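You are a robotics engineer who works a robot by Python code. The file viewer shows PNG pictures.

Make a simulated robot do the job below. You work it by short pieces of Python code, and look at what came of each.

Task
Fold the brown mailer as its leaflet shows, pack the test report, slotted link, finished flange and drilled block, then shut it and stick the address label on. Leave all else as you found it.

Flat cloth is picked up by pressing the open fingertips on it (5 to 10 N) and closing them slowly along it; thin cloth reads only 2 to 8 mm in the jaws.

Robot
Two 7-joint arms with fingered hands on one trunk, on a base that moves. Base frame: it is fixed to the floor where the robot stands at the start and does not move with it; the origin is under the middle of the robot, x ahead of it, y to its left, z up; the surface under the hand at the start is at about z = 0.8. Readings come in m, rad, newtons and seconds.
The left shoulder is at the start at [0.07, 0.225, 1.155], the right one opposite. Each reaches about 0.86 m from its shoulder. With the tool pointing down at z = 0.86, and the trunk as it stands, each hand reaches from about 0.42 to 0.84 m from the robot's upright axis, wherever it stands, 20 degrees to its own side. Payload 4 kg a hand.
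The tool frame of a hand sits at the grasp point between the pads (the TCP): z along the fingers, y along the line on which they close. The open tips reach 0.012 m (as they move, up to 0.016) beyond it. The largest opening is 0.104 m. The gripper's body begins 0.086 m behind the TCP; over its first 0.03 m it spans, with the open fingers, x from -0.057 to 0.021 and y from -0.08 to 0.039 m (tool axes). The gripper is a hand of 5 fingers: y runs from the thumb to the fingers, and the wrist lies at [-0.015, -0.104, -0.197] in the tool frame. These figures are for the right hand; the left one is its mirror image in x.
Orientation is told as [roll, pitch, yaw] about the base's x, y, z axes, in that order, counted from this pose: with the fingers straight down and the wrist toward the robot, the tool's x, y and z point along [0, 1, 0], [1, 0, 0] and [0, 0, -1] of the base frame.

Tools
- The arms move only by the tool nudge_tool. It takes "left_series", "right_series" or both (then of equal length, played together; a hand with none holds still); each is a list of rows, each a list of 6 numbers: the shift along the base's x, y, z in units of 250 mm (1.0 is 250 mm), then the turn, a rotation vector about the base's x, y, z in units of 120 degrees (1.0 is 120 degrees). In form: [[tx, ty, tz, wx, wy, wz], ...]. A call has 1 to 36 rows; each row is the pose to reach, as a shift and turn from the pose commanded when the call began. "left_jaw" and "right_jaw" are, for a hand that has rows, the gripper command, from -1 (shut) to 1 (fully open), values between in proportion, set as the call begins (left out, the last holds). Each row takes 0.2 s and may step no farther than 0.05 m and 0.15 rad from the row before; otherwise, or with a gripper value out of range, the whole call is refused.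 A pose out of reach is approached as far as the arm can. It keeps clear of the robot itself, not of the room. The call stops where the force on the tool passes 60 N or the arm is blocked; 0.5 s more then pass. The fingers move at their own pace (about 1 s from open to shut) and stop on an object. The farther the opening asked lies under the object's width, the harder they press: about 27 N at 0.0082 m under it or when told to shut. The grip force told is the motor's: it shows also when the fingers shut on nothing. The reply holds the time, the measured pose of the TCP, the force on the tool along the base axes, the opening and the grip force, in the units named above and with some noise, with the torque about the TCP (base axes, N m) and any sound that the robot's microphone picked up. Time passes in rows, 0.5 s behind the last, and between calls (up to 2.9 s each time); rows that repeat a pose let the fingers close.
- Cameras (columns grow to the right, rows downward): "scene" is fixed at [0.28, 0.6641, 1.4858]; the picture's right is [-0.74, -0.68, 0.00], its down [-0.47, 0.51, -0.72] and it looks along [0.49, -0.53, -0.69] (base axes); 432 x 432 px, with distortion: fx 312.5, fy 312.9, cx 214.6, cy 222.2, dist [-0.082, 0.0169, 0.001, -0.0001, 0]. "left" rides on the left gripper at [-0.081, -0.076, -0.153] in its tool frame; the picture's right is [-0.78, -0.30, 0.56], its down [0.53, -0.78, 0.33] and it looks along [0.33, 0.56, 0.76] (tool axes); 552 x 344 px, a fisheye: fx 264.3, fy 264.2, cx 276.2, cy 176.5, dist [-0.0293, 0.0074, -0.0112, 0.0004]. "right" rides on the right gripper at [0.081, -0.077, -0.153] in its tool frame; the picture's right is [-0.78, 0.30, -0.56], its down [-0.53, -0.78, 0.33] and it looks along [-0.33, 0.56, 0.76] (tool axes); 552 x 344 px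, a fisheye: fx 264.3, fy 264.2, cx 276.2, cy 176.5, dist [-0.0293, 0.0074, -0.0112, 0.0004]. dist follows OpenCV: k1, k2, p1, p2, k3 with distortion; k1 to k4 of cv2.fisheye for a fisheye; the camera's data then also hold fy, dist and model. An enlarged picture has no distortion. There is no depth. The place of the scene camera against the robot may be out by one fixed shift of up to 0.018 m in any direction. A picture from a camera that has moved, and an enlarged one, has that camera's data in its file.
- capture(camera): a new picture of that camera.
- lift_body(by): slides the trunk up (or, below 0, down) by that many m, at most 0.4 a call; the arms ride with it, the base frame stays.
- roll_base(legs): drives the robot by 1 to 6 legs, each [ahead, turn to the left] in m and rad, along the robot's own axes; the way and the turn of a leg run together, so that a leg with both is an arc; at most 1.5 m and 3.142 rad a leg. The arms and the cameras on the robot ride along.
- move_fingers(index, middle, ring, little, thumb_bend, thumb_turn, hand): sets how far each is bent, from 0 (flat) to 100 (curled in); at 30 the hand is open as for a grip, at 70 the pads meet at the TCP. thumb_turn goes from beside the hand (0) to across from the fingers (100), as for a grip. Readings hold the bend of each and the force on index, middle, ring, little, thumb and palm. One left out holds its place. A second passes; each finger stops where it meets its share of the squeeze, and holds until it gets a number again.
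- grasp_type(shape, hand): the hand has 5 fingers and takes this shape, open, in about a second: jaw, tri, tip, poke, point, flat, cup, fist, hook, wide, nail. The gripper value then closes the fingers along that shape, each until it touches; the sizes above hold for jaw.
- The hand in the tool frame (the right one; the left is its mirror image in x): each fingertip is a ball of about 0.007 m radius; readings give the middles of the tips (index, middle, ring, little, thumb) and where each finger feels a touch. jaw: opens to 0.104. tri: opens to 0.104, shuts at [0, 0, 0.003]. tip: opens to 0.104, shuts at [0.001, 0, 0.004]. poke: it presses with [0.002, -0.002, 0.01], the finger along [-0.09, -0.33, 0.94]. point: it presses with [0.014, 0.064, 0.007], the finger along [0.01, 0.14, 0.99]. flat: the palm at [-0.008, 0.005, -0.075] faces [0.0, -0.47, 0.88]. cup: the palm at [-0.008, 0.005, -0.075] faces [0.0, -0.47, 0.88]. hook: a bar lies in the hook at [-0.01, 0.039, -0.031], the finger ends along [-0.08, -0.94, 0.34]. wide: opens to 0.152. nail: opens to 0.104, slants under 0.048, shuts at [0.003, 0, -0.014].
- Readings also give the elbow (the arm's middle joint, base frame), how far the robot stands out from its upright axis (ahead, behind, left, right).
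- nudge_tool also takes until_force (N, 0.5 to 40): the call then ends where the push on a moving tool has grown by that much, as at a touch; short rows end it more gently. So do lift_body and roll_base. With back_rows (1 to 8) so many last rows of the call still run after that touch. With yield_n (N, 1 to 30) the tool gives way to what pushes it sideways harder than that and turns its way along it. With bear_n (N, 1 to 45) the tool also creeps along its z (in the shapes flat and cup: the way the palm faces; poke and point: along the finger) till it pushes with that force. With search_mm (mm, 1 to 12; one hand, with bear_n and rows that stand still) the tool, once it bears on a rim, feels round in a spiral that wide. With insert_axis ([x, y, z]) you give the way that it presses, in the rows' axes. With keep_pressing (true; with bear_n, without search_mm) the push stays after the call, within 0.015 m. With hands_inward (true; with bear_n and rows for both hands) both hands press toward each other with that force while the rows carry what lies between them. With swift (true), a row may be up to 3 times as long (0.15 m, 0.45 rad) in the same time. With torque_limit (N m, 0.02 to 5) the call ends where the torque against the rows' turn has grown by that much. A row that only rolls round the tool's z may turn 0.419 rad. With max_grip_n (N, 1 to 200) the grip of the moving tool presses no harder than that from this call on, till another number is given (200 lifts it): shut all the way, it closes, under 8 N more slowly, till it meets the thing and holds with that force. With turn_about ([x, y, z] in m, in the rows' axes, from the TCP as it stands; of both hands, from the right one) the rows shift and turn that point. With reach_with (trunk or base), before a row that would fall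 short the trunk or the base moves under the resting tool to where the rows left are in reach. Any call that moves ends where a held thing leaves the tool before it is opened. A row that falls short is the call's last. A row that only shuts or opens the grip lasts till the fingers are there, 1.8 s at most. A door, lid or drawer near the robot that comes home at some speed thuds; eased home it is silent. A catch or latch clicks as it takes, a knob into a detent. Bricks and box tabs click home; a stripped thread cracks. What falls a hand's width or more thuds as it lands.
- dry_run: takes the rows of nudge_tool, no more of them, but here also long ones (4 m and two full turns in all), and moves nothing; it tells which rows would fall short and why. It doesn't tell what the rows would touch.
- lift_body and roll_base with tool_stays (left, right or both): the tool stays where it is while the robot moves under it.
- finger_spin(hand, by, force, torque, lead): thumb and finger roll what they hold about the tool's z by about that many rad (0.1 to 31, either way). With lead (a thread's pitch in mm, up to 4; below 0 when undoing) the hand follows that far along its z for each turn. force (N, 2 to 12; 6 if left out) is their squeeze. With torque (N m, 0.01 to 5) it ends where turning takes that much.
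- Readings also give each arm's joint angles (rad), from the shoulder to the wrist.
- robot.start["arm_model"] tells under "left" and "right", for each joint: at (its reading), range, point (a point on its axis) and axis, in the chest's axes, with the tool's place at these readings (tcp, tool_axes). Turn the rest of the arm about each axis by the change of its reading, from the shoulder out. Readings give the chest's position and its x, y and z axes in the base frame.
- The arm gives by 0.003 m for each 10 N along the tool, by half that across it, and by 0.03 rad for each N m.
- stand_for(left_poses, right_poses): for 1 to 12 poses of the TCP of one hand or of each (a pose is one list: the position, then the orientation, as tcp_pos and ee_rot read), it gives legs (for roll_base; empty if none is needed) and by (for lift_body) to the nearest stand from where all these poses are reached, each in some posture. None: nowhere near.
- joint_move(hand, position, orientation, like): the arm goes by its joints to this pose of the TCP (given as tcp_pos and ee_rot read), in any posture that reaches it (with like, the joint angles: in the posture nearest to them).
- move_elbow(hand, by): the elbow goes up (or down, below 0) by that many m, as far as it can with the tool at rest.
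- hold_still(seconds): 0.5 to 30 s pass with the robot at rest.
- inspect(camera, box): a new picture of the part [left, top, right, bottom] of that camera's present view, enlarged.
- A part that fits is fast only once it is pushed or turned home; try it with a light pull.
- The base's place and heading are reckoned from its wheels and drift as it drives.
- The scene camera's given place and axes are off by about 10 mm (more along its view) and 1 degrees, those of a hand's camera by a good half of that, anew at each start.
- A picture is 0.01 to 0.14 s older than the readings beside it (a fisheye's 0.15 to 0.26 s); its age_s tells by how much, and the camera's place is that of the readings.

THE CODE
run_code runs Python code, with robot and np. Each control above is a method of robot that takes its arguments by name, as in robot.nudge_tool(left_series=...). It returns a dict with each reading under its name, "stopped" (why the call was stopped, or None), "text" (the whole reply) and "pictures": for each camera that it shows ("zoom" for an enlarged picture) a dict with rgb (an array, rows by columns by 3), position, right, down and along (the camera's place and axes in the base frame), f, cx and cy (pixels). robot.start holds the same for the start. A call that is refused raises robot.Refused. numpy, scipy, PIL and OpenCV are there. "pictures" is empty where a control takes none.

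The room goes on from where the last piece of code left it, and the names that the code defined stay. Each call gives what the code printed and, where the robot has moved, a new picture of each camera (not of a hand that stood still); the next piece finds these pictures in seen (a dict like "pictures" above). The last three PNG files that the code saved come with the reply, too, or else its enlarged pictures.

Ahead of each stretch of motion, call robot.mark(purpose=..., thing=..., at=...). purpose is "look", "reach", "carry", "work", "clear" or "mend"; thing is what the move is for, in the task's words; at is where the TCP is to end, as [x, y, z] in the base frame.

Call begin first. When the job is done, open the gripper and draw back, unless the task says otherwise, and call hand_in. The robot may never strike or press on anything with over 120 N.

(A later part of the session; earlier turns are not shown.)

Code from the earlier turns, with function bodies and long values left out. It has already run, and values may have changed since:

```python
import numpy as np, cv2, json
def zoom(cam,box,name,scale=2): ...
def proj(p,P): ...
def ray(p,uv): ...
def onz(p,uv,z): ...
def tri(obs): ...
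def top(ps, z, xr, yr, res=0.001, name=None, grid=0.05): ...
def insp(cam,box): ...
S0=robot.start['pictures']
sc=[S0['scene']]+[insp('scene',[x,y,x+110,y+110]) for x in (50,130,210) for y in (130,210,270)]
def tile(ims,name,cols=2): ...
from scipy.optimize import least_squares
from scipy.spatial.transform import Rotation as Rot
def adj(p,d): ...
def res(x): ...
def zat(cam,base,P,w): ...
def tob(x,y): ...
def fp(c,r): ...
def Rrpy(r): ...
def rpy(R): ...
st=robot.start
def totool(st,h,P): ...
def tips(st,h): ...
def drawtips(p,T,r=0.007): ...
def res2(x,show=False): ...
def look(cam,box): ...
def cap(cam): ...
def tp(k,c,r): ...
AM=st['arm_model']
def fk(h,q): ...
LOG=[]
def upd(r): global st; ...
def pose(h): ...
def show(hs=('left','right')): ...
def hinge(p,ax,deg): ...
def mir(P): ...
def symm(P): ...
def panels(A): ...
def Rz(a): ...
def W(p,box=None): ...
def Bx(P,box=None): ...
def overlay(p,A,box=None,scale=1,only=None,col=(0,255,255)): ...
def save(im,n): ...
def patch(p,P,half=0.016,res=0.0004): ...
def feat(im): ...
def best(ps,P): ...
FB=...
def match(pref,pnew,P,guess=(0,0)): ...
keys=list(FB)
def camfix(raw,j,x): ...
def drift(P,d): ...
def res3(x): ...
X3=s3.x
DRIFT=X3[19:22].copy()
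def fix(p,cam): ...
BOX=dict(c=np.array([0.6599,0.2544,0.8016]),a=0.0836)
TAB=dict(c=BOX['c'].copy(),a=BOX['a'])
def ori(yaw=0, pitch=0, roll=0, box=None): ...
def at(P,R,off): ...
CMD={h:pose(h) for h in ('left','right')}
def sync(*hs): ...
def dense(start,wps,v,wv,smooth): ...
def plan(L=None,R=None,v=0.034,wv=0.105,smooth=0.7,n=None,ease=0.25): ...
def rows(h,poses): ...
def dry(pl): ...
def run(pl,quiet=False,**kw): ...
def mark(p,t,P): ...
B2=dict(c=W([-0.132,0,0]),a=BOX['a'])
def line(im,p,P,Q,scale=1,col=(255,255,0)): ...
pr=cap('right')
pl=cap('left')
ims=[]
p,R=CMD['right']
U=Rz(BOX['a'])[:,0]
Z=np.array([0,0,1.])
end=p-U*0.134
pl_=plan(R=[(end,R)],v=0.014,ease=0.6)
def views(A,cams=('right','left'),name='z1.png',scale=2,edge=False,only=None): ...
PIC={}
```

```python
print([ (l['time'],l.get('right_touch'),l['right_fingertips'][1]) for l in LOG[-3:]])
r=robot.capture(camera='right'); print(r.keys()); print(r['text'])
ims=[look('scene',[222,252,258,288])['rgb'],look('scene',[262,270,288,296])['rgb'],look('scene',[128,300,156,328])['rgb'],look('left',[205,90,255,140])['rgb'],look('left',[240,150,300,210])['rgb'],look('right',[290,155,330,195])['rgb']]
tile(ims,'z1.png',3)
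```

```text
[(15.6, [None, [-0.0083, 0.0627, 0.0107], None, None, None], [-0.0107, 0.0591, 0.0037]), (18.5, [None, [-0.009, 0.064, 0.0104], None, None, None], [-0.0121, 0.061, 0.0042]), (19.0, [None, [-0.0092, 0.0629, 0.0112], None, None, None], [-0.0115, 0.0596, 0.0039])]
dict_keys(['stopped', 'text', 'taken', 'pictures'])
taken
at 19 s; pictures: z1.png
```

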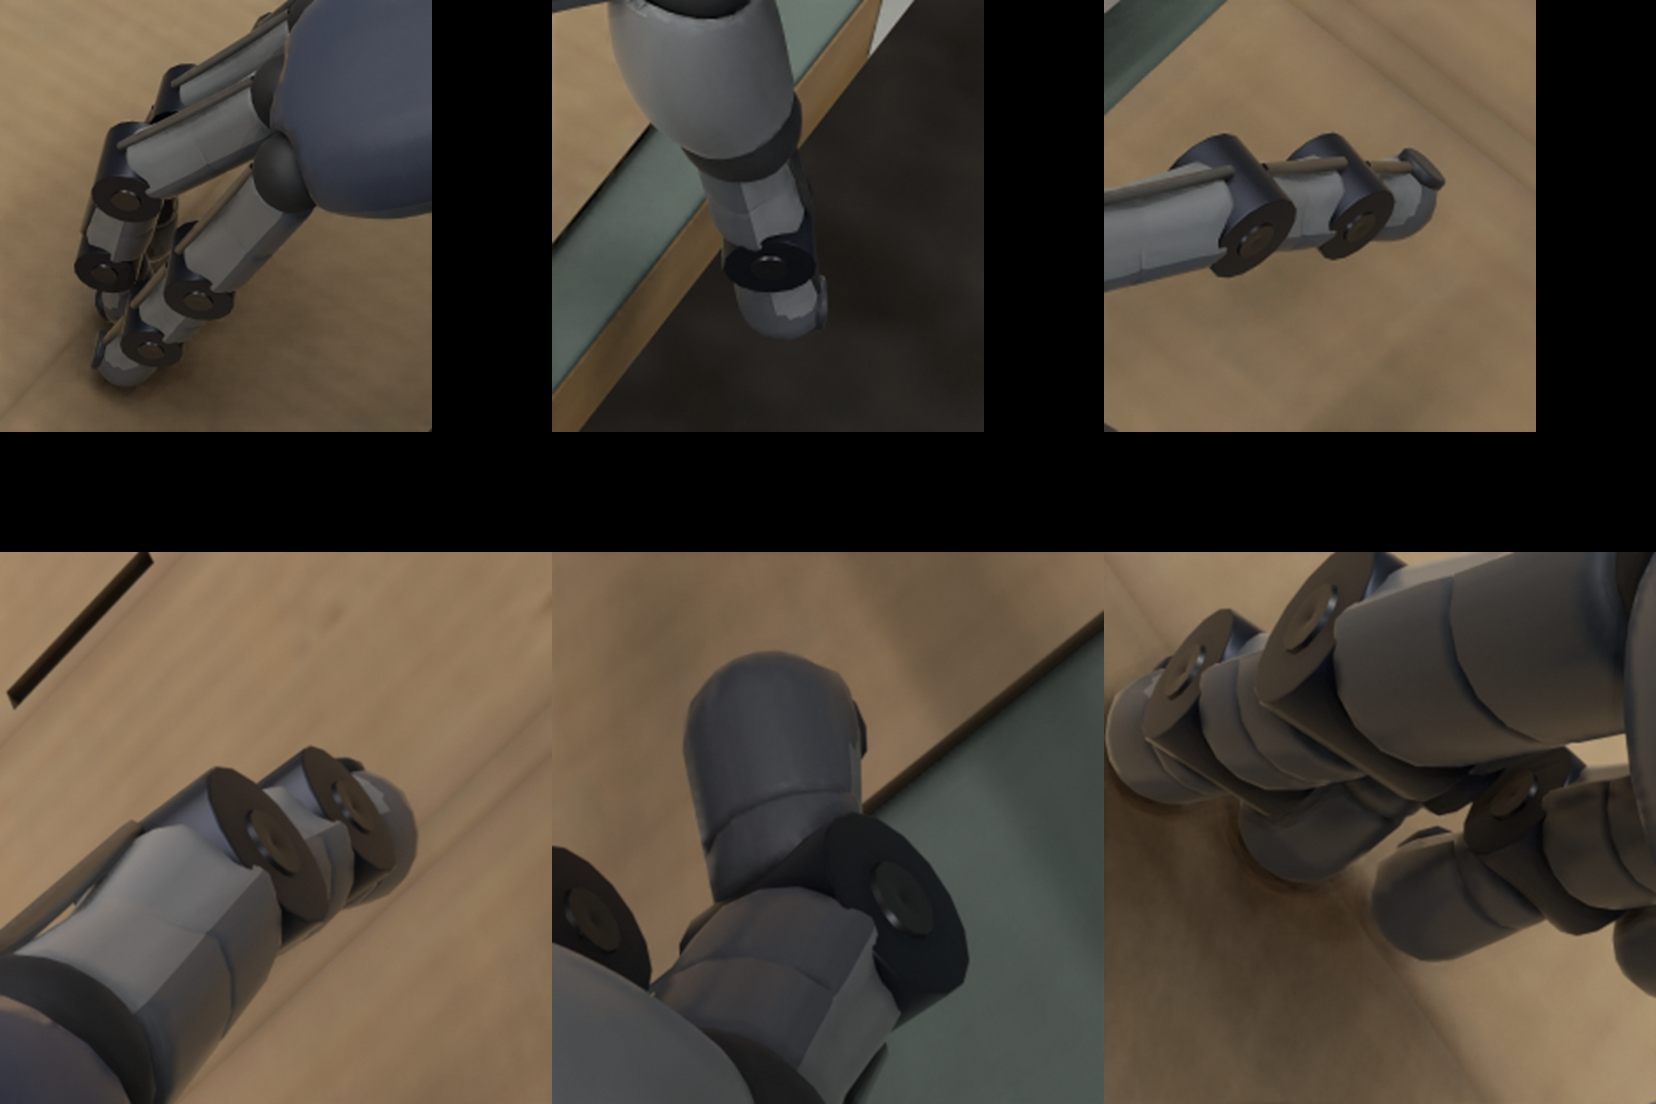

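```python
IL=np.array([-0.0117,0.0967,-0.0247]); IR=IL*[-1,1,1]; TH=np.array([0,-0.059,0.0023])
Rh=ori(45,11.5)
hold=at(W([0.042,0.0,0.007+0.007]),Rh,IR)
print(Bx(hold[0]+Rh@TH))
mark('mend','brown mailer',hold[0])
sync('right'); p,R=CMD['right']
mid=(hold[0]+Z*0.022-U*0.02,Rh)
run(plan(R=[(p+Z*0.03+U*0.01,R),mid]))
r=upd(robot.move_fingers(index=0,middle=100,ring=100,little=100,thumb_bend=30,hand='right')); print(st['right_bend'],st['right_fingertips'])
run(plan(R=[hold],n=3),quiet=True)
r=run(plan(R=[(hold[0]-Z*0.014,Rh)],n=4,ease=0),until_force=3)
print(Bx(tips(st,'right')).round(4),st['right_fingertips'],r.get('right_touch'))
```

```text
[-0.06141947 -0.11996576  0.01858362]
NOTE ["right joints allow a turn about the tool's z of: [2.618, 0.0]"]
t 20.7 stopped None
right [0.624, 0.1717, 0.8289] [ 0.3 12.8 50. ] F [0.2, 0.0, 1.2] T [0.04, -0.01, -0.02] ff [0.0, 0.8, 0.0, 0.0, 0.0, 0.0] op 0.0992 q [1.384, 0.492, -1.641, 1.517, -1.827, 0.993, -2.887]
[20.0, 41.0, 70.0, 66.0, 33.0, 97.0] [[0.01, 0.0713, -0.0034], [-0.0103, 0.0462, 0.0052], [-0.0273, 0.01, -0.003], [-0.0428, 0.0117, -0.0098], [-0.0001, -0.0602, 0.002]]
NOTE ["right joints allow a turn about the tool's z of: [2.443, 0.0]"]
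right off by [-0.0027  0.0058  0.0237] 0.026
NOTE ["right joints allow a turn about the tool's z of: [2.443, 0.0]", "stopped in row 2 (right hand): the force on the tool changed by as much as was asked; the commanded pose now lies on the row's line, as far along as the tool got"]
t 23.8 stopped stopped in row 2 (right hand): the force on the tool changed by as much as was asked; the commanded pose now lies on the row's line, as far along as the tool got
right [0.6436, 0.18, 0.8204] [-0.1 10.2 50.5] F [-1.4, 0.5, 7.6] T [0.13, -0.13, 0.01] ff [0.0, 7.1, 0.0, 0.0, 0.0, 0.0] op 0.1431 q [1.361, 0.457, -1.63, 1.431, -1.826, 0.937, -2.951]
[[ 0.0379  0.0066  0.0264]
 [ 0.0091 -0.0549  0.0081]
 [-0.0149 -0.0977  0.0711]
 [-0.0086 -0.1055  0.057 ]
 [-0.0628 -0.1151  0.0274]] [[0.0121, 0.0961, -0.025], [-0.0101, 0.0362, 0.0044], [-0.0229, -0.0216, -0.0492], [-0.0328, -0.0203, -0.0351], [-0.0006, -0.0591, 0.0019]] [None, [-0.0086, 0.0351, 0.0126], None, None, None]
at 24 s; pictures: scene, right
```

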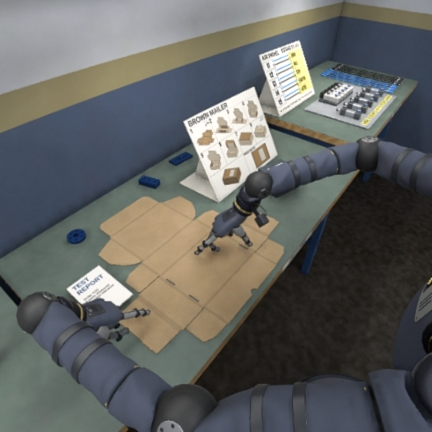

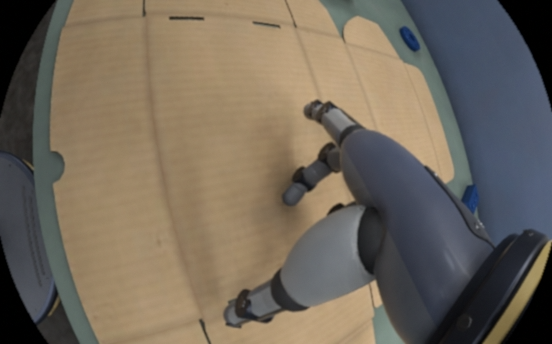

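```python
def chest(): return np.array(st['chest position']),np.array(st['chest axes']).T
def fkw(h,q,ch=None):
    c,Rc=ch or chest(); p,R,pts,ax=fk(h,q); return c+Rc@p,Rc@R,c+pts@Rc.T,ax@Rc.T
def ik(h,P,q0,ch=None,wq=0.02):
    rg=np.array(AM[h]['range']); q0=np.clip(np.array(q0,float),rg[:,0]+0.011,rg[:,1]-0.011)
    def f(q):
        p,R,_,_=fkw(h,q,ch); return np.r_[(p-P[0])*10,Rot.from_matrix(R@P[1].T).as_rotvec()*2,wq*(q-q0)]
    s=least_squares(f,q0,bounds=(rg[:,0]+0.01,rg[:,1]-0.01)); return s.x,np.linalg.norm(s.fun[:3])/10,np.linalg.norm(s.fun[3:6])/2
qB=np.array(st['right_joint angles']); qA=qB+[0,0,0,0,np.pi,-2*qB[5],np.pi]
up=(hold[0]+Z*0.085,Rh)
qBu,e,_=ik('right',up,qB); qAu,e2,_=ik('right',up,qA); print(qBu.round(2),qAu.round(2),e,e2)
for t in np.linspace(0,1,9):
    p,R,pts,_=fkw('right',qBu+(qAu-qBu)*t); print((p+R@IR).round(3),(p+R@TH).round(3),(p+R@[0.081,-0.077,-0.153]).round(3))
for n,P in dict(pull=(hold[0]-U*0.134,Rh),hold90=at(W([0.0,-0.03,0.007],B2),ori(90,11),IR),ear=at(W([0.10,-0.17,0.04],B2),ori(95,5),IR),side=at(W([-0.07,-0.25,-0.02],B2),ori(20,0),IR),pinch=(W([0,-0.12,0.04],B2),ori(90,0))).items():
    a=ik('right',P,qA); b=ik('right',P,qB); print(n,a[0].round(2),round(a[1],4),'|',b[0].round(2),round(b[1],4),round(b[2],3))
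```

```text
[ 1.48  0.48 -1.58  1.47 -1.73  1.08 -2.95] [ 1.48  0.48 -1.58  1.47  1.41 -1.08  0.19] 2.423758645863887e-06 2.419919030729971e-06
[0.702 0.258 0.901] [0.609 0.13  0.905] [0.555 0.192 1.061]
[0.696 0.32  0.957] [0.561 0.238 0.954] [0.585 0.219 1.128]
[0.714 0.343 1.009] [0.567 0.308 1.057] [0.646 0.201 1.172]
[0.742 0.34  1.036] [0.636 0.316 1.152] [0.705 0.155 1.161]
[0.764 0.326 1.036] [0.735 0.269 1.181] [0.726 0.112 1.101]
[0.776 0.31  1.019] [0.805 0.198 1.127] [0.693 0.099 1.033]
[0.774 0.293 0.988] [0.802 0.142 1.024] [0.629 0.12  1.001]
[0.753 0.276 0.945] [0.724 0.12  0.935] [0.574 0.158 1.018]
[0.702 0.258 0.901] [0.609 0.13  0.905] [0.555 0.192 1.061]
pull [ 1.29  0.65 -1.66  1.95  1.02 -1.04  0.6 ] 0.0 | [ 1.29  0.65 -1.66  1.95 -2.13  1.04 -2.55] 0.0 0.0
hold90 [ 1.27  0.68 -1.58  1.66  1.61 -1.04 -0.72] 0.0 | [ 1.92  0.41 -2.56  1.91 -1.91  0.22 -2.99] 0.0195 0.242
ear [ 1.21  0.63 -1.28  0.99  1.85 -1.39 -1.45] 0.0 | [ 1.84  0.72 -2.56  1.7  -2.33  0.   -2.99] 0.042 0.574
side [ 0.94  1.5  -1.83  2.35  0.13 -0.62  1.19] 0.0001 | [-0.37  1.42 -0.45  2.35 -2.85  0.66 -2.22] 0.0003 0.003
pinch [ 1.2   0.78 -1.43  1.74  1.74 -1.   -0.81] 0.0 | [ 1.98  0.53 -2.56  2.   -1.94  0.08 -2.99] 0.0213 0.251
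at 24 s; pictures: none, as the robot has not moved
```

```python
mark('mend','brown mailer',up[0])
run(plan(R=[up]),quiet=True)
r=upd(robot.joint_move(hand='right',position=[float(a) for a in hold[0]+Z*0.06],orientation=[float(a) for a in rpy(Rh)],like=[float(a) for a in qAu]))
show(['right']); print(st['right_bend'],st['right_fingertips'])
sync('right')
print(Bx(tips(st,'right')).round(4))
```

```text
NOTE ["right joints allow a turn about the tool's z of: [2.443, 0.0]"]
t 30.1 stopped None
right [0.647, 0.1731, 0.8705] [-0.1 11.4 50. ] F [0.0, -0.9, -0.3] T [0.01, 0.01, 0.0] ff [0.0, 0.0, 0.0, 0.1, 0.1, 0.0] op 0.1434 q [1.405, 0.473, -1.541, 1.461, 1.346, -1.072, 0.183]
[0.0, 41.0, 100.0, 100.0, 30.0, 97.0] [[0.0121, 0.0961, -0.025], [-0.0111, 0.0435, 0.0049], [-0.025, -0.0083, -0.063], [-0.0358, -0.0085, -0.067], [-0.0006, -0.0591, 0.0019]]
[[ 0.0416 -0.001   0.0744]
 [ 0.0176 -0.0582  0.0555]
 [ 0.0011 -0.0944  0.1323]
 [ 0.0091 -0.1016  0.1363]
 [-0.0603 -0.1218  0.0787]]
at 30 s; pictures: scene, right
```

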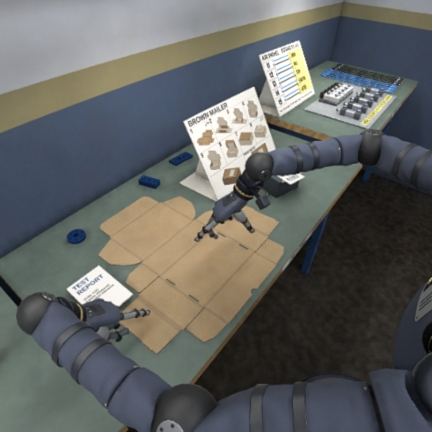

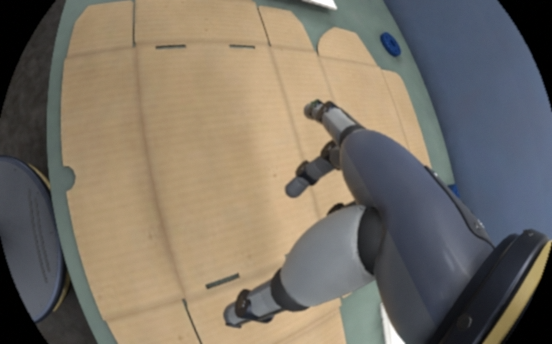

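```python
IR=np.array([0.0121,0.0961,-0.025])
Rh=ori(43,11.3); hold=at(W([0.037,0.012,0.007+0.006]),Rh,IR); print(Bx(hold[0]+Rh@TH))
mark('reach','brown mailer',hold[0])
r=upd(robot.move_fingers(middle=100,hand='right')); print(st['right_bend'],st['right_fingertips'])
if st['right_bend'][1]>85:
    run(plan(R=[hold],v=0.02),quiet=True)
    r=run(plan(R=[(hold[0]-Z*0.012,Rh)],n=4,ease=0),until_force=3)
    print(Bx(tips(st,'right')).round(4),st['right_fingertips'],r.get('right_touch'))
```

```text
[-0.06989409 -0.10422502  0.01662047]
[0.0, 76.0, 100.0, 100.0, 30.0, 97.0] [[0.0121, 0.0961, -0.025], [-0.0099, -0.0004, -0.0101], [-0.025, -0.0083, -0.063], [-0.0358, -0.0085, -0.067], [-0.0006, -0.0591, 0.0019]]
at 31 s; pictures: scene
```

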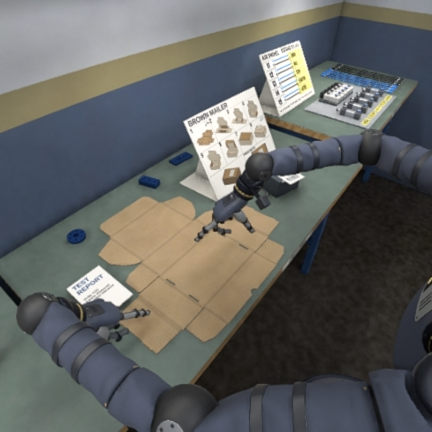

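```python
run(plan(R=[hold],v=0.02),quiet=True); print(st['right_bend'])
r=run(plan(R=[(hold[0]-Z*0.012,Rh)],n=4,ease=0),until_force=3)
print(Bx(tips(st,'right')).round(4),st['right_fingertips'],r.get('right_touch'))
if st['right_finger forces'][0]>0.5 and max(st['right_finger forces'][1:4])<0.4:
    p,R=CMD['right']; end=p-U*0.134
    mark('work','brown mailer',end)
    pl_=plan(R=[(end,R)],v=0.014,ease=0.6); pl_['right']=[(p,R)]*2+pl_['right']
    r=run(pl_,bear_n=6,keep_pressing=True)
    print(Bx(tips(st,'right'),TAB).round(4), st['right_bend'],r.get('right_touch'))
    BOX['c']=TAB['c']-U*0.132
    views({},edge=True)
```

```text
NOTE ["right joints allow a turn about the tool's z of: [2.269, -1.222]"]
[0.0, 93.0, 100.0, 100.0, 30.0, 97.0]
right off by [-0.0011  0.0014  0.0031] 0.011
NOTE ["right joints allow a turn about the tool's z of: [2.269, -1.222]", "stopped in row 4 (right hand): the force on the tool changed by as much as was asked; the commanded pose now lies on the row's line, as far along as the tool got"]
t 34.0 stopped stopped in row 4 (right hand): the force on the tool changed by as much as was asked; the commanded pose now lies on the row's line, as far along as the tool got
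right [0.637, 0.1893, 0.8] [ 0.3 10.9 47.4] F [0.5, -0.1, 1.0] T [0.03, -0.05, 0.03] ff [0.7, 0.1, 0.1, 0.0, 0.3, 0.0] op 0.146 q [1.283, 0.431, -1.576, 1.426, 1.211, -0.967, 0.278]
[[ 0.0395  0.0147  0.0061]
 [-0.0179 -0.0674  0.0565]
 [-0.0083 -0.0791  0.0617]
 [-0.0005 -0.0867  0.0656]
 [-0.0708 -0.103   0.0078]] [[0.0114, 0.0991, -0.0269], [-0.0099, -0.0065, -0.058], [-0.025, -0.0083, -0.063], [-0.0358, -0.0085, -0.067], [-0.0006, -0.0591, 0.0019]] [[0.0126, 0.0996, -0.0202], None, None, None, [-0.0003, -0.0585, 0.0092]]
right off by [ 1.337e-01  1.160e-02 -1.000e-04] 0.005
NOTE ["right joints allow a turn about the tool's z of: [2.269, -1.222]", 'stopped in row 2 (right hand): the held thing left the tool; the commanded pose is now the measured one']
t 34.7 stopped stopped in row 2 (right hand): the held thing left the tool; the commanded pose is now the measured one
right [0.6372, 0.1897, 0.7999] [ 0.3 11.2 47.3] F [0.3, -0.4, 0.4] T [0.0, 0.0, 0.02] ff [0.3, 0.1, 0.0, 0.0, 0.0, 0.0] op 0.1472 q [1.285, 0.428, -1.578, 1.421, 1.213, -0.97, 0.276]
[[ 4.040e-02  1.670e-02  6.400e-03]
 [-1.750e-02 -6.680e-02  5.640e-02]
 [-7.900e-03 -7.850e-02  6.160e-02]
 [-1.000e-04 -8.600e-02  6.550e-02]
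 [-7.060e-02 -1.025e-01  7.900e-03]] [0.0, 100.0, 100.0, 100.0, 30.0, 97.0] None
at 35 s; pictures: scene, right, z1.png
```

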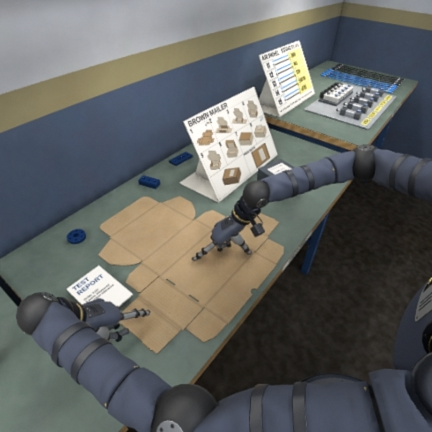

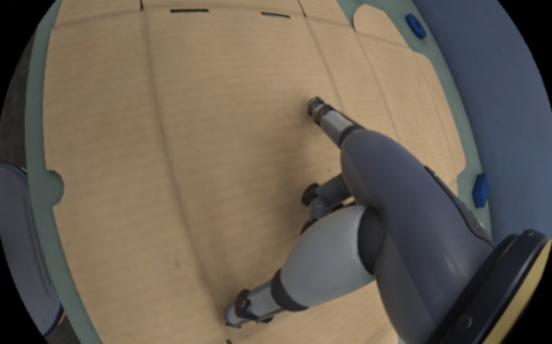

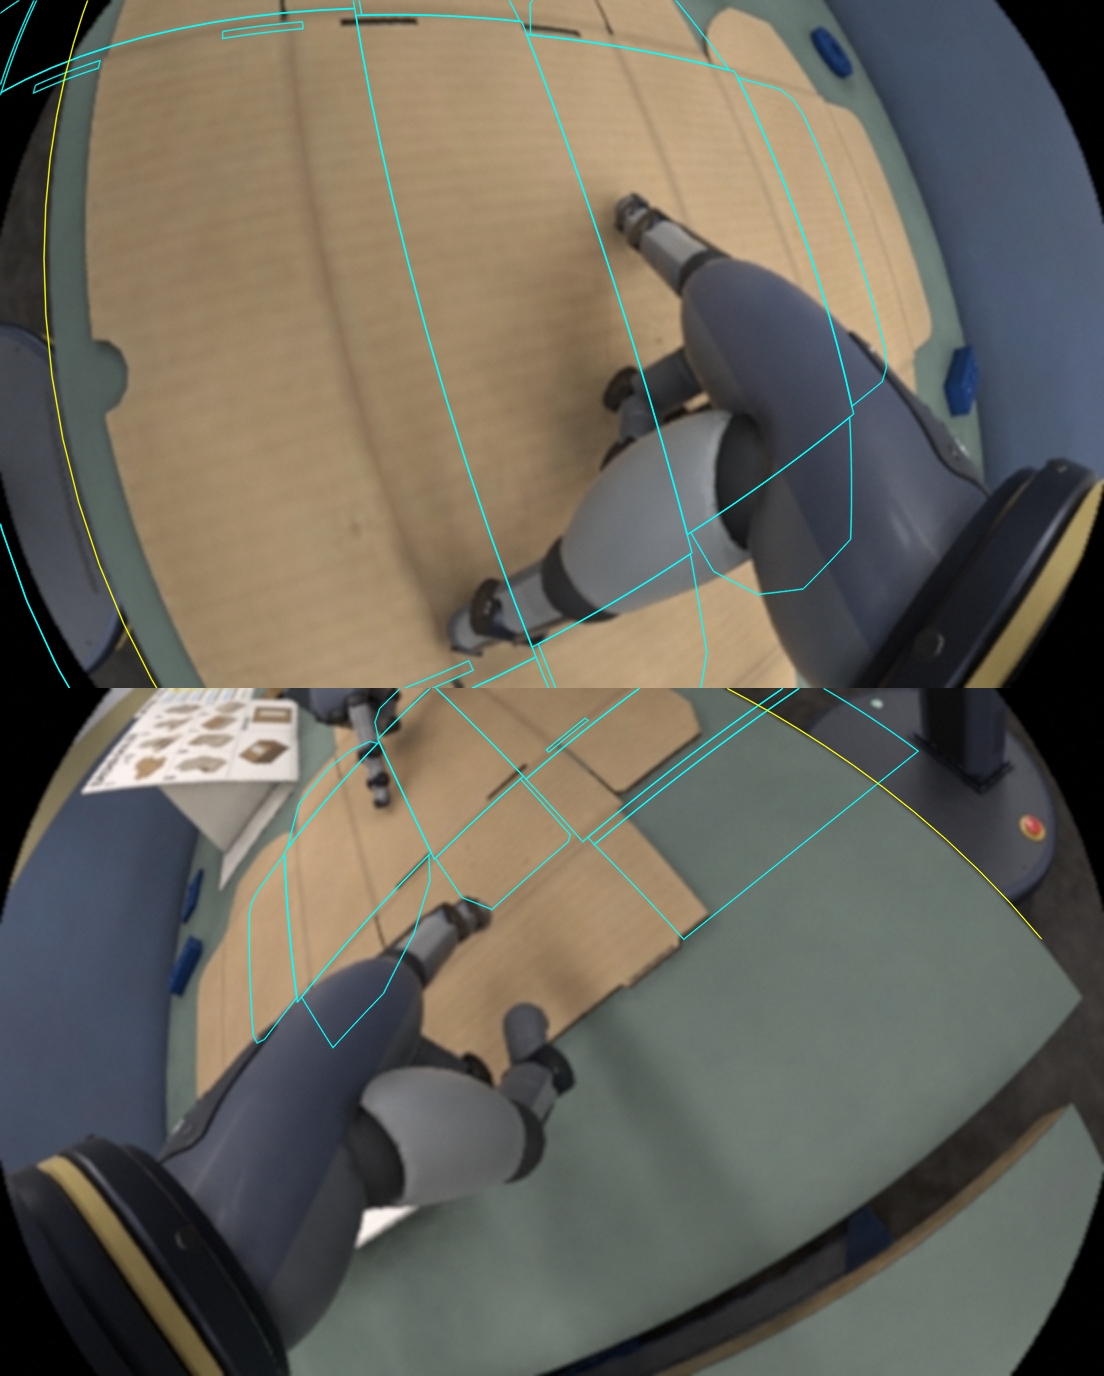

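```python
BOX['c']=TAB['c'].copy()
sync('right'); p,R=CMD['right']; R=ori(42.7,11.6); p=p-Z*0.004; end=p-U*0.134
mark('work','brown mailer',end)
pl_=plan(R=[(p,R)],n=2,ease=0); c=CMD['right']; CMD['right']=(p,R); pl_['right']+=plan(R=[(end,R)],v=0.014,ease=0.6)['right']; CMD['right']=c
r=run(pl_,bear_n=7,keep_pressing=True)
print(Bx(tips(st,'right'),TAB).round(4), st['right_bend'],r.get('right_touch'))
BOX['c']=TAB['c']-U*0.132
views({},edge=True)
```

```text
right off by [ 0.0021 -0.      0.0052] 0.024
NOTE ["right joints allow a turn about the tool's z of: [2.443, -3.316]"]
t 37.6 stopped None
right [0.5058, 0.1785, 0.8011] [ 0.1 10.3 47. ] F [1.2, -0.9, 5.1] T [0.41, -0.29, -0.23] ff [4.9, 0.1, 0.0, 0.0, 0.1, 0.0] op 0.1426 q [1.199, 0.616, -1.602, 1.969, 0.904, -1.087, 0.688]
[[-0.0984  0.014   0.0054]
 [-0.1503 -0.0675  0.0577]
 [-0.1408 -0.0792  0.0629]
 [-0.1331 -0.0869  0.0669]
 [-0.2043 -0.1023  0.0083]] [1.0, 100.0, 100.0, 100.0, 30.0, 97.0] [[0.0153, 0.0961, -0.0186], None, None, None, None]
at 38 s; pictures: scene, right, z1.png
```

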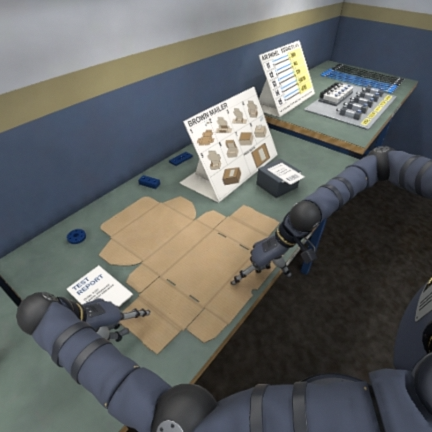

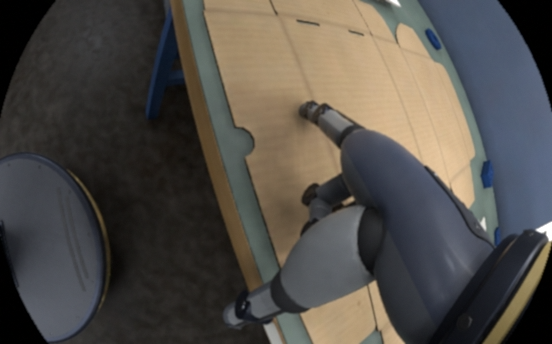

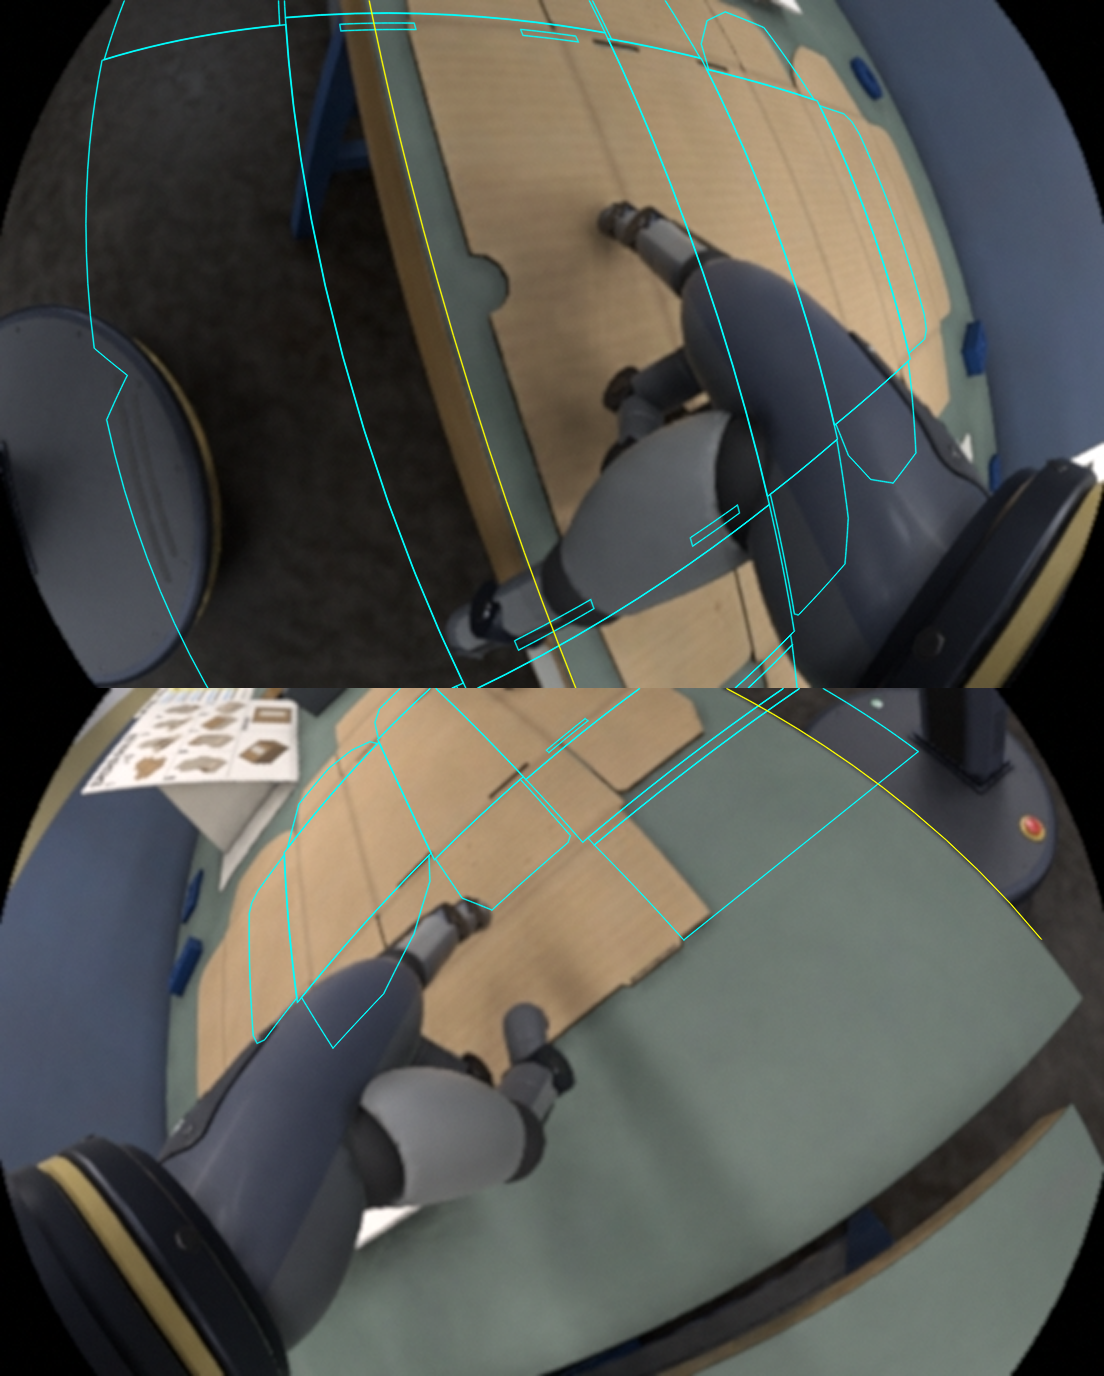

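```python
BOX['c']=TAB['c'].copy()
def blank_shift():
    for k in ('df_l','df_r','tuck_l','tuck_r','ear_rf','s_lf','ear_ln'):
        P_old=np.array([*X3[22:].reshape(-1,2)[keys.index(k)],0.8016]); P=drift(P_old,DRIFT); P[2]=0.8016
        ref=best([fix(p,'scene') for p in sc],P); new=fix(zat('scene',fix(S0['scene'],'scene'),P,60),'scene')
        Q,mx=match(ref,new,P); print(k,round(mx,2),((Q-P)*1000).round(1))
blank_shift()
from scipy.optimize import brentq
MCP=np.array([[0.013,0.020,-0.066],[-0.009,0.016,-0.076],[-0.028,0.014,-0.074],[-0.047,0.010,-0.074]])
FL=np.array([[.040,.025,.018],[.050,.029,.019],[.047,.028,.018],[.036,.022,.017]])
def chain(m,L,t,sg=1):
    d=np.linalg.norm((t-m)[1:]); 
    def tip(a): 
        an=np.array([0,a,1.75*a]); return np.c_[np.cumsum(L*np.cos(an)),np.cumsum(L*np.sin(an))]
    a=0 if d>=L.sum() else (1.9 if d<np.linalg.norm(tip(1.9)[-1]) else brentq(lambda a:np.linalg.norm(tip(a)[-1])-d,0,1.9))
    J=tip(a)*[1,sg]; th=np.arctan2(t[2]-m[2],t[1]-m[1])-np.arctan2(J[-1,1],J[-1,0]); c,s_=np.cos(th),np.sin(th)
    J=J@np.array([[c,s_],[-s_,c]])+m[1:]; xs=m[0]+(t[0]-m[0])*np.cumsum(L)/L.sum()
    P=np.c_[xs,J]; P[-1]=t; return np.vstack([m,P])
def handmodel(h,tp_=None):
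    T=np.array(tp_ if tp_ is not None else st[h+'_fingertips'],float); m=np.array([-1,1,1.]) if h=='left' else np.ones(3); T=T*m; S=[]
    def seg(a,b,r0,r1,name,n=5):
        for t in np.linspace(0,1,n): S.append((np.array(a)*(1-t)+np.array(b)*t,r0*(1-t)+r1*t,name))
    for i,nm in enumerate(('index','middle','ring','little')):
        P=chain(MCP[i],FL[i],T[i]); seg(P[0],P[1],.0105,.0095,nm+'1'); seg(P[1],P[2],.0095,.0085,nm+'2',4); seg(P[2],P[3],.008,.007,nm+'3',4)
        seg(MCP[i]+[0,-.008,-.008],[-.015+(MCP[i][0]+.015)*.55,-.05,-.125],.014,.022,'palm',6)
    P=chain(np.array([0.0,-.042,-.105]),np.array([.055,.033,.022]),T[4],-1)
    seg(P[0],P[1],.018,.013,'thumb1'); seg(P[1],P[2],.011,.0105,'thumb2'); seg(P[2],P[3],.009,.0075,'thumb3',4)
    seg([-.015,-.075,-.158],[-.015,-.104,-.197],.04,.046,'wrist',3)
    S.append((np.array([.087,-.087,-.167]),.024,'cam'))
    return np.array([s_[0]*m for s_ in S]),np.array([s_[1] for s_ in S]),[s_[2] for s_ in S]
def drawhand(im,p,h,P,scale=1,tp_=None):
    C,r,_=handmodel(h,tp_)
    for c,rr in zip(P[0]+C@P[1].T,r):
        uv=(proj(p,c)+.5)*scale-.5; e=np.linalg.norm(proj(p,c+rr*p['right'])-proj(p,c))*scale
        if np.abs(uv).max()<4000: cv2.circle(im,tuple(int(round(x)) for x in uv),int(min(e,900)),(255,255,0),1,cv2.LINE_AA)
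    return im
a=look('scene',[225,195,335,305]); b=look('scene',[10,270,160,420])
tile([drawhand(cv2.resize(a['rgb'],None,fx=2,fy=2),a,'right',pose('right'),2),drawhand(cv2.resize(b['rgb'],None,fx=2,fy=2),b,'left',pose('left'),2)],'z1.png',2)
```

```text
df_l 1.0 [-1.6 -1.2  0. ]
df_r 1.0 [-2.8 -0.8  0. ]
tuck_l 1.0 [-2.  -1.2  0. ]
tuck_r 1.0 [-2.8 -1.2  0. ]
ear_rf 1.0 [-2.8  0.   0. ]
s_lf 0.97 [-1.2  0.   0. ]
ear_ln 1.0 [-1.2  0.4  0. ]
at 38 s; pictures: z1.png
```

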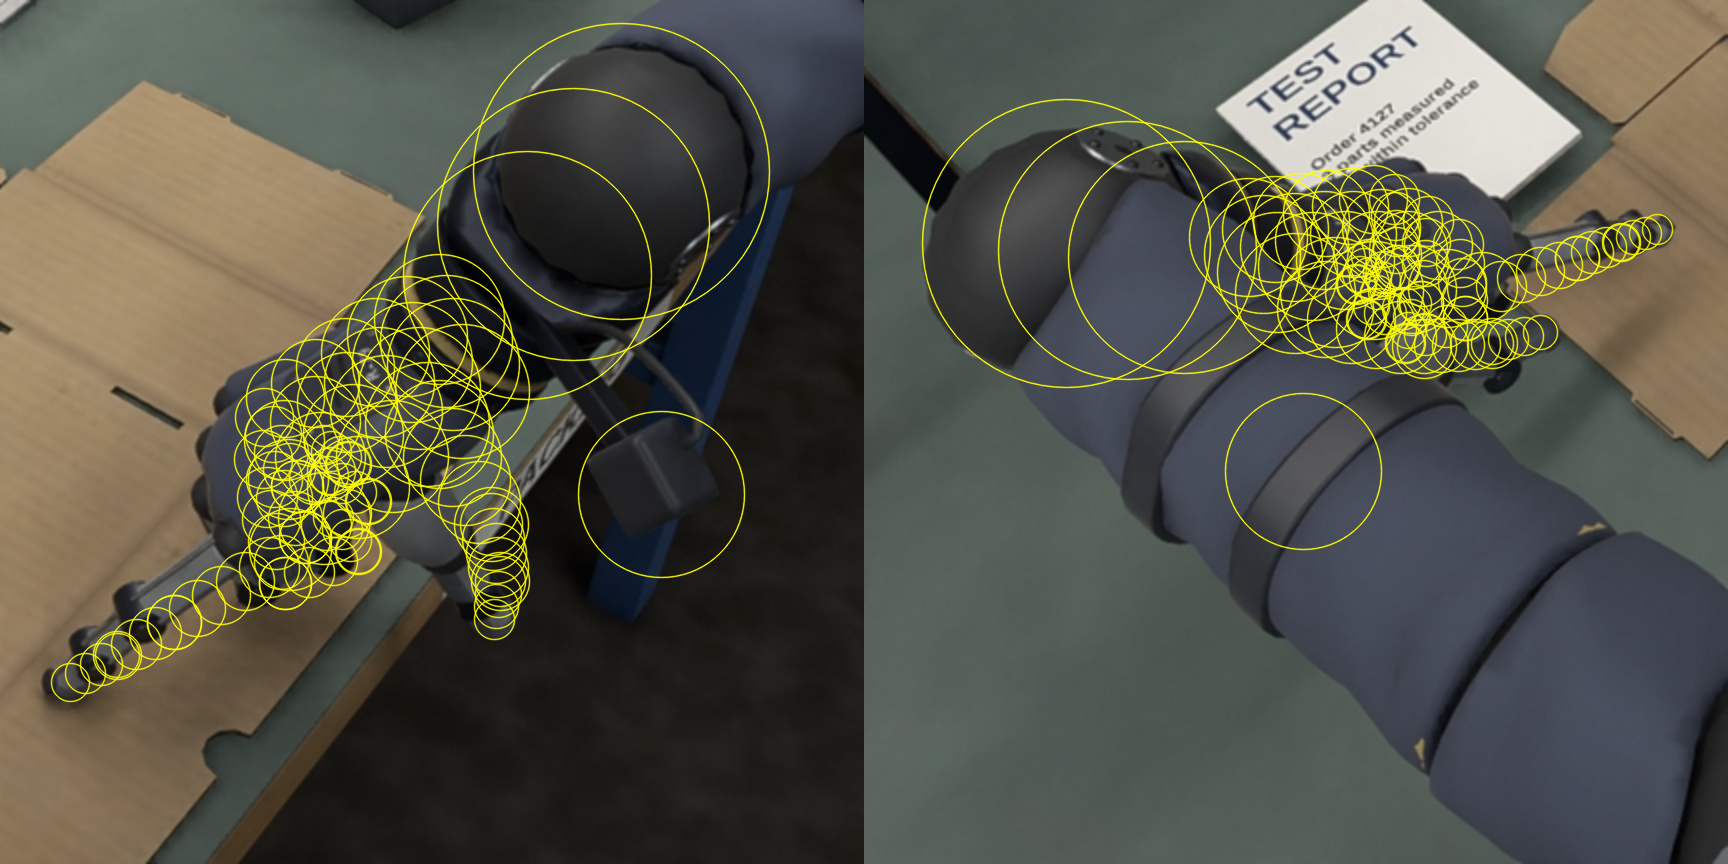

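```python
A=look('scene',[128,300,156,328]); B=look('left',[205,90,255,140])
for n,o in dict(pip=[(A,(151,240)),(B,(268,290))],dip=[(A,(258,222)),(B,(352,253))]).items():
    X,e=tri(o); print(n,totool(st,'left',X).round(4),e)
A2=look('scene',[100,290,150,340]); B2_=look('left',[170,100,300,260]); A3=look('scene',[245,230,305,290]); B3=look('right',[270,100,400,260])
tile([cv2.resize(x['rgb'],None,fx=1.5,fy=1.5) for x in (A2,B2_,A3,B3)],'z1.png',2); print(A2['rgb'].shape,B2_['rgb'].shape)
```

```text
pip [-0.0222  0.0633 -0.0558] [array([-0.9, -1.3]), array([ 3. , -0.8])]
dip [-0.0213  0.0835 -0.0381] [array([0., 0.]), array([0., 0.])]
(432, 432, 3) (552, 552, 3)
at 38 s; pictures: z1.png
```

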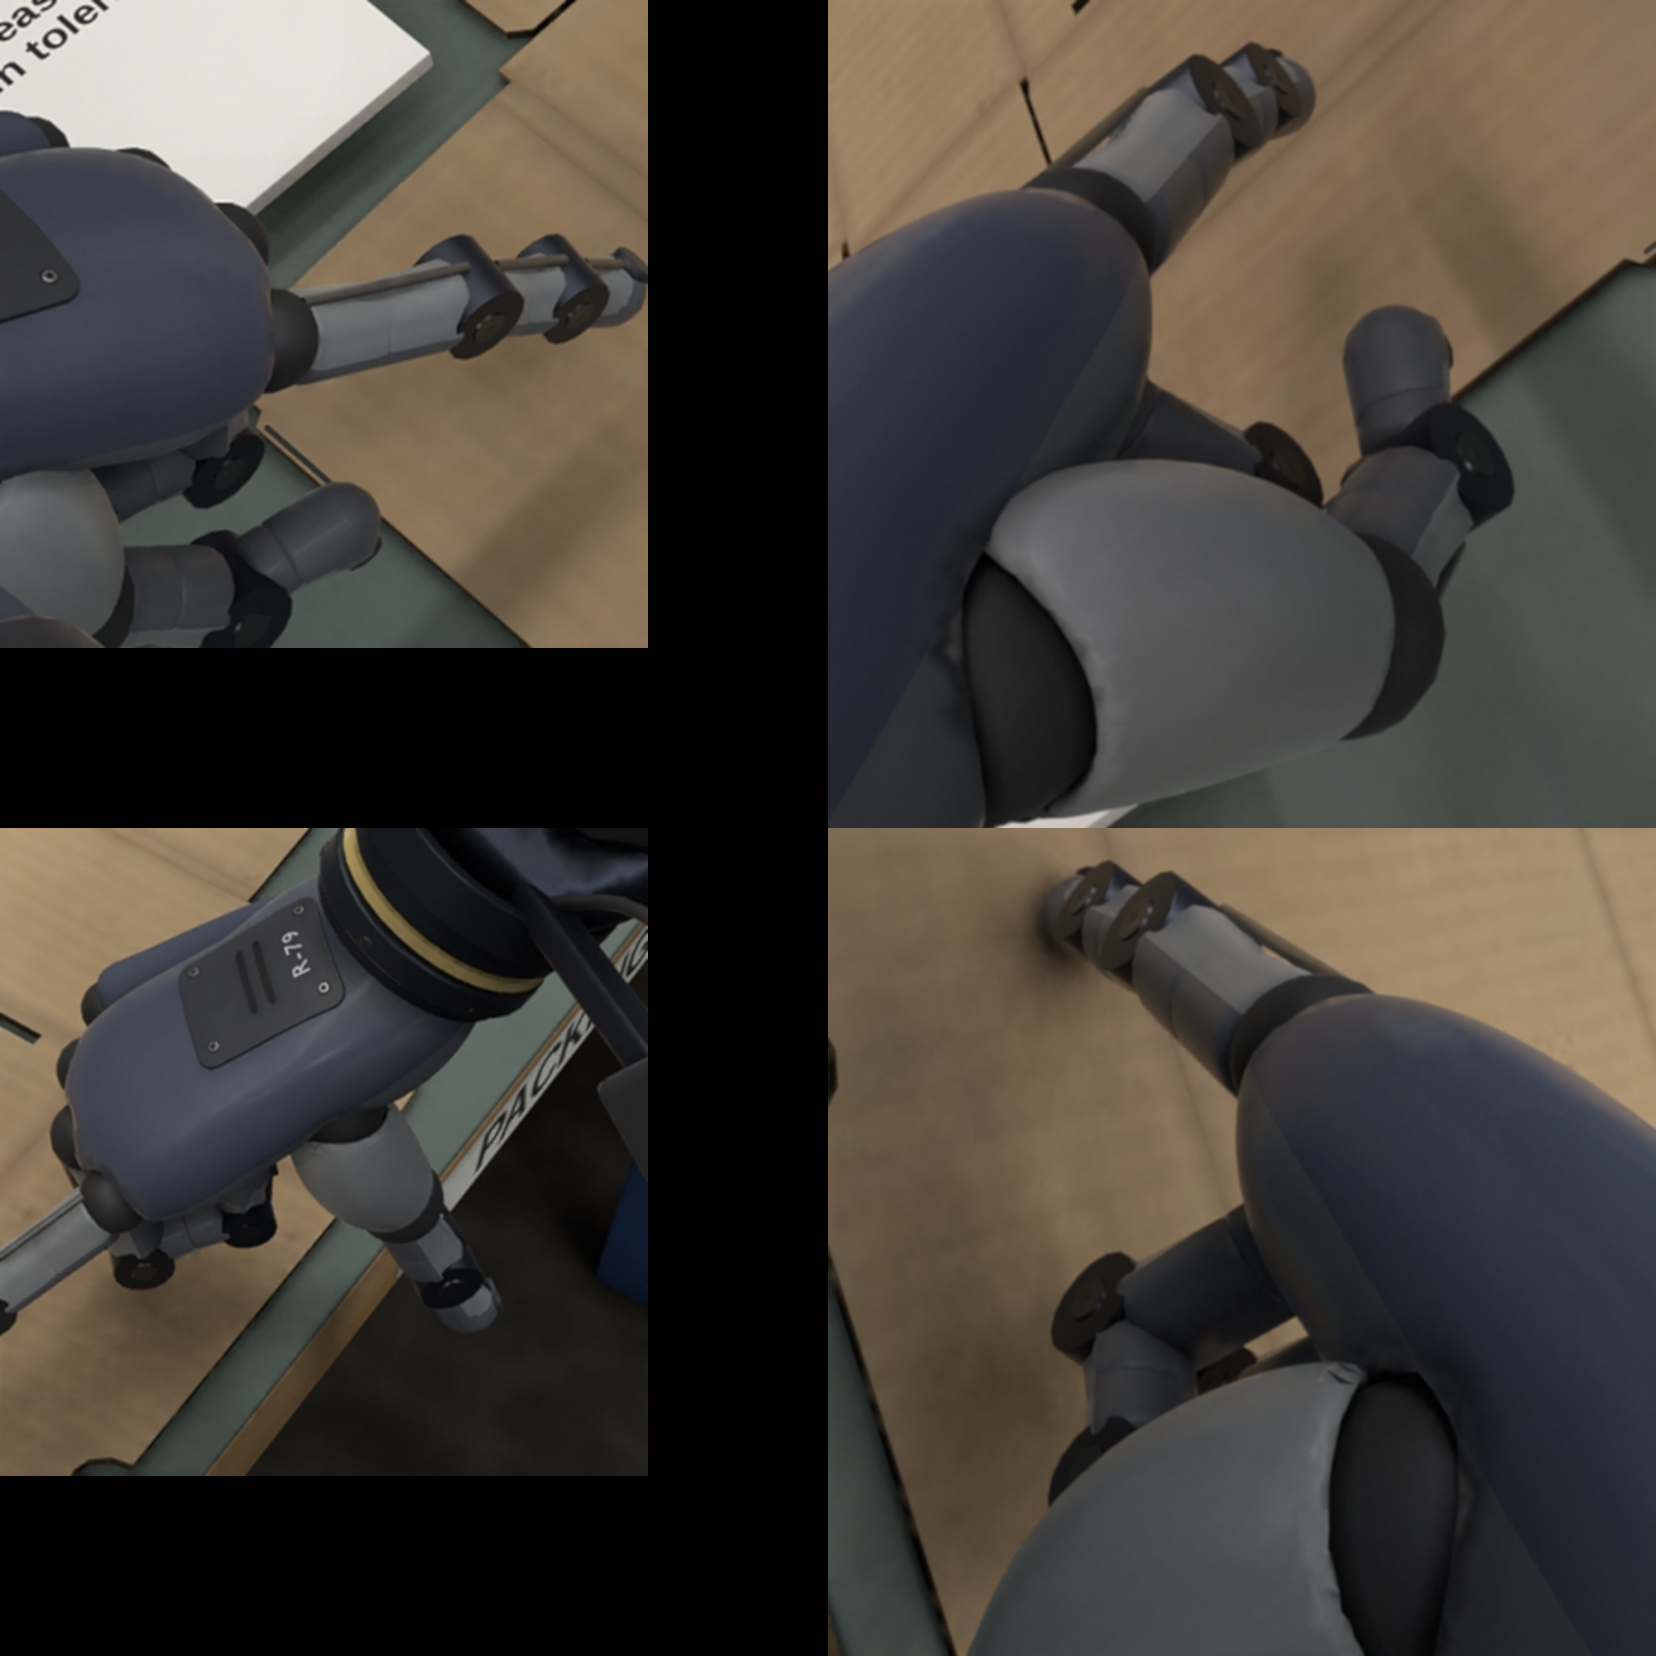

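```python
MCP=np.array([[0.013,0.026,-0.080],[-0.008,0.027,-0.088],[-0.027,0.021,-0.089],[-0.047,0.012,-0.088]])
FL=np.array([[.045,.026,.0185],[.054,.030,.019],[.050,.029,.018],[.042,.022,.018]])
def handmodel(h,tp_=None):
    T=np.array(tp_ if tp_ is not None else st[h+'_fingertips'],float); m=np.array([-1,1,1.]) if h=='left' else np.ones(3); T=T*m; S=[]
    def seg(a,b,r0,r1,name,n=5):
        for t in np.linspace(0,1,n): S.append((np.array(a)*(1-t)+np.array(b)*t,r0*(1-t)+r1*t,name))
    for i,nm in enumerate(('index','middle','ring','little')):
        P=chain(MCP[i],FL[i],T[i]); seg(P[0],P[1],.0105,.0095,nm+'1',6); seg(P[1],P[2],.0095,.0085,nm+'2',4); seg(P[2],P[3],.008,.007,nm+'3',4)
        seg(MCP[i]+[0,-.010,-.006],[-.015+(MCP[i][0]+.015)*.55,-.048,-.135],.015,.021,'palm',6)
    P=chain(np.array([0.002,-.033,-.094]),np.array([.047,.032,.0225]),T[4],-1)
    seg(P[0],P[1],.017,.013,'thumb1'); seg(P[1],P[2],.011,.0105,'thumb2'); seg(P[2],P[3],.009,.0075,'thumb3',4)
    seg([-.015,-.075,-.158],[-.015,-.104,-.197],.04,.046,'wrist',3)
    S.append((np.array([.087,-.087,-.167]),.024,'cam'))
    return np.array([s_[0]*m for s_ in S]),np.array([s_[1] for s_ in S]),[s_[2] for s_ in S]
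def dpoly(C,P):
    n=np.cross(P[1]-P[0],P[2]-P[1]); 
    n=sum(np.cross(P[i]-P[0],P[i+1]-P[0]) for i in range(1,len(P)-1)); n=n/np.linalg.norm(n)
    d=(C-P[0])@n; ins=np.ones(len(C),bool); de=np.full(len(C),9.)
    for i in range(len(P)):
        a,b=P[i],P[(i+1)%len(P)]; e=b-a
        ins&=np.cross(e,C-a)@n>=0
        t=np.clip((C-a)@e/(e@e),0,1); de=np.minimum(de,np.linalg.norm(C-a-t[:,None]*e,axis=1))
    return np.where(ins,np.abs(d),de)
dd=lambda P:np.c_[drift(np.array(P,float),DRIFT)[:,:2],np.array(P,float)[:,2]]
OBS={'report':dd([[.884,.481,.8195],[.7347,.4728,.8195],[.7295,.578,.8195],[.879,.586,.8195]]),
'leaflet':dd([[.836,.0225,.803],[.987,.036,1.064],[1.015,-.381,1.064],[.864,-.395,.803]]),
'stand':dd([[.701,-.139,.875],[.81,-.15,.875],[.80,-.29,.875],[.68,-.27,.875]]),'standside':dd([[.701,-.139,.875],[.81,-.15,.875],[.81,-.15,.8],[.701,-.139,.8]]),
'label':dd([[.776,-.173,.875],[.664,-.1525,.875],[.651,-.225,.875],[.763,-.246,.875]])}
def tablepoly(): return W([[-.175,.45,-.0016],[.5,.45,-.0016],[.5,-.7,-.0016],[-.175,-.7,-.0016]],TAB)
def clear(h,poses,A=None,box=None,tp_=None,lim=0.012,skip=(),other=None):
    C0,r,nm=handmodel(h,tp_); polys=dict(OBS,table=tablepoly())
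    if A is not None: polys.update({k:W(P,box) for k,P in panels(A).items() if not k.startswith('slot')})
    out={}
    for i,(p,R) in enumerate(poses):
        C=p+C0@R.T
        for k,P in polys.items():
            if k in skip: continue
            d=dpoly(C,P)-r; j=d.argmin()
            if d[j]<lim and (k not in out or d[j]*1000<out[k][0]): out[k]=(round(d[j]*1000,1),nm[j],i)
        if other is not None:
            oh='left' if h=='right' else 'right'; C1,r1,nm1=handmodel(oh); o=other[min(i,len(other)-1)]; C1=o[0]+C1@o[1].T
            d=np.linalg.norm(C[:,None]-C1[None],axis=2)-r[:,None]-r1[None]; j,k=np.unravel_index(d.argmin(),d.shape)
            if d[j,k]<0.04 and ('hand' not in out or d[j,k]*1000<out['hand'][0]): out['hand']=(round(d[j,k]*1000,1),nm[j]+'-'+nm1[k],i)
    return out
BOX['c']=TAB['c']+[-0.0018,0.0,0]; BOX['a']=TAB['a']-0.0035
sync()
RL=ori(-35,20); RR=ori(35,20)
nL=at(W([0.167,0.162,0.012]),RL,IL); nR=at(W([0.167,-0.162,0.012]),RR,IR)
pL,_=CMD['left']; pR,R_=CMD['right']
pl_=plan(L=[at(W([0.04,0.22,0.06]),ori(-70,12),IL),(nL[0]+Z*0.03,RL),nL],R=[(pR+Z*0.03,R_),(nR[0]+Z*0.035-U*0.03,RR),nR])
for h in pl_: print(h,clear(h,pl_[h],{}))
dry(pl_)
```

```text
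left {'table': (np.float64(6.6), 'index3', 11), 'beL': (np.float64(11.9), 'index3', 11)}
right {'table': (np.float64(5.5), 'index3', 11), 'beR': (np.float64(8.2), 'index3', 11)}
DRY every row is in reach
left fingertips at the last pose, as now bent (base frame): [[0.81, 0.429, 0.814], [0.747, 0.492, 0.88], [0.754, 0.505, 0.884], [0.761, 0.515, 0.888], [0.754, 0.455, 0.837]]
right fingertips at the last pose, as now bent (base frame): [[0.831, 0.108, 0.807], [0.785, 0.036, 0.877], [0.794, 0.024, 0.882], [0.802, 0.017, 0.886], [0.724, -0.003, 0.84]]
at 38 s; pictures: scene
```

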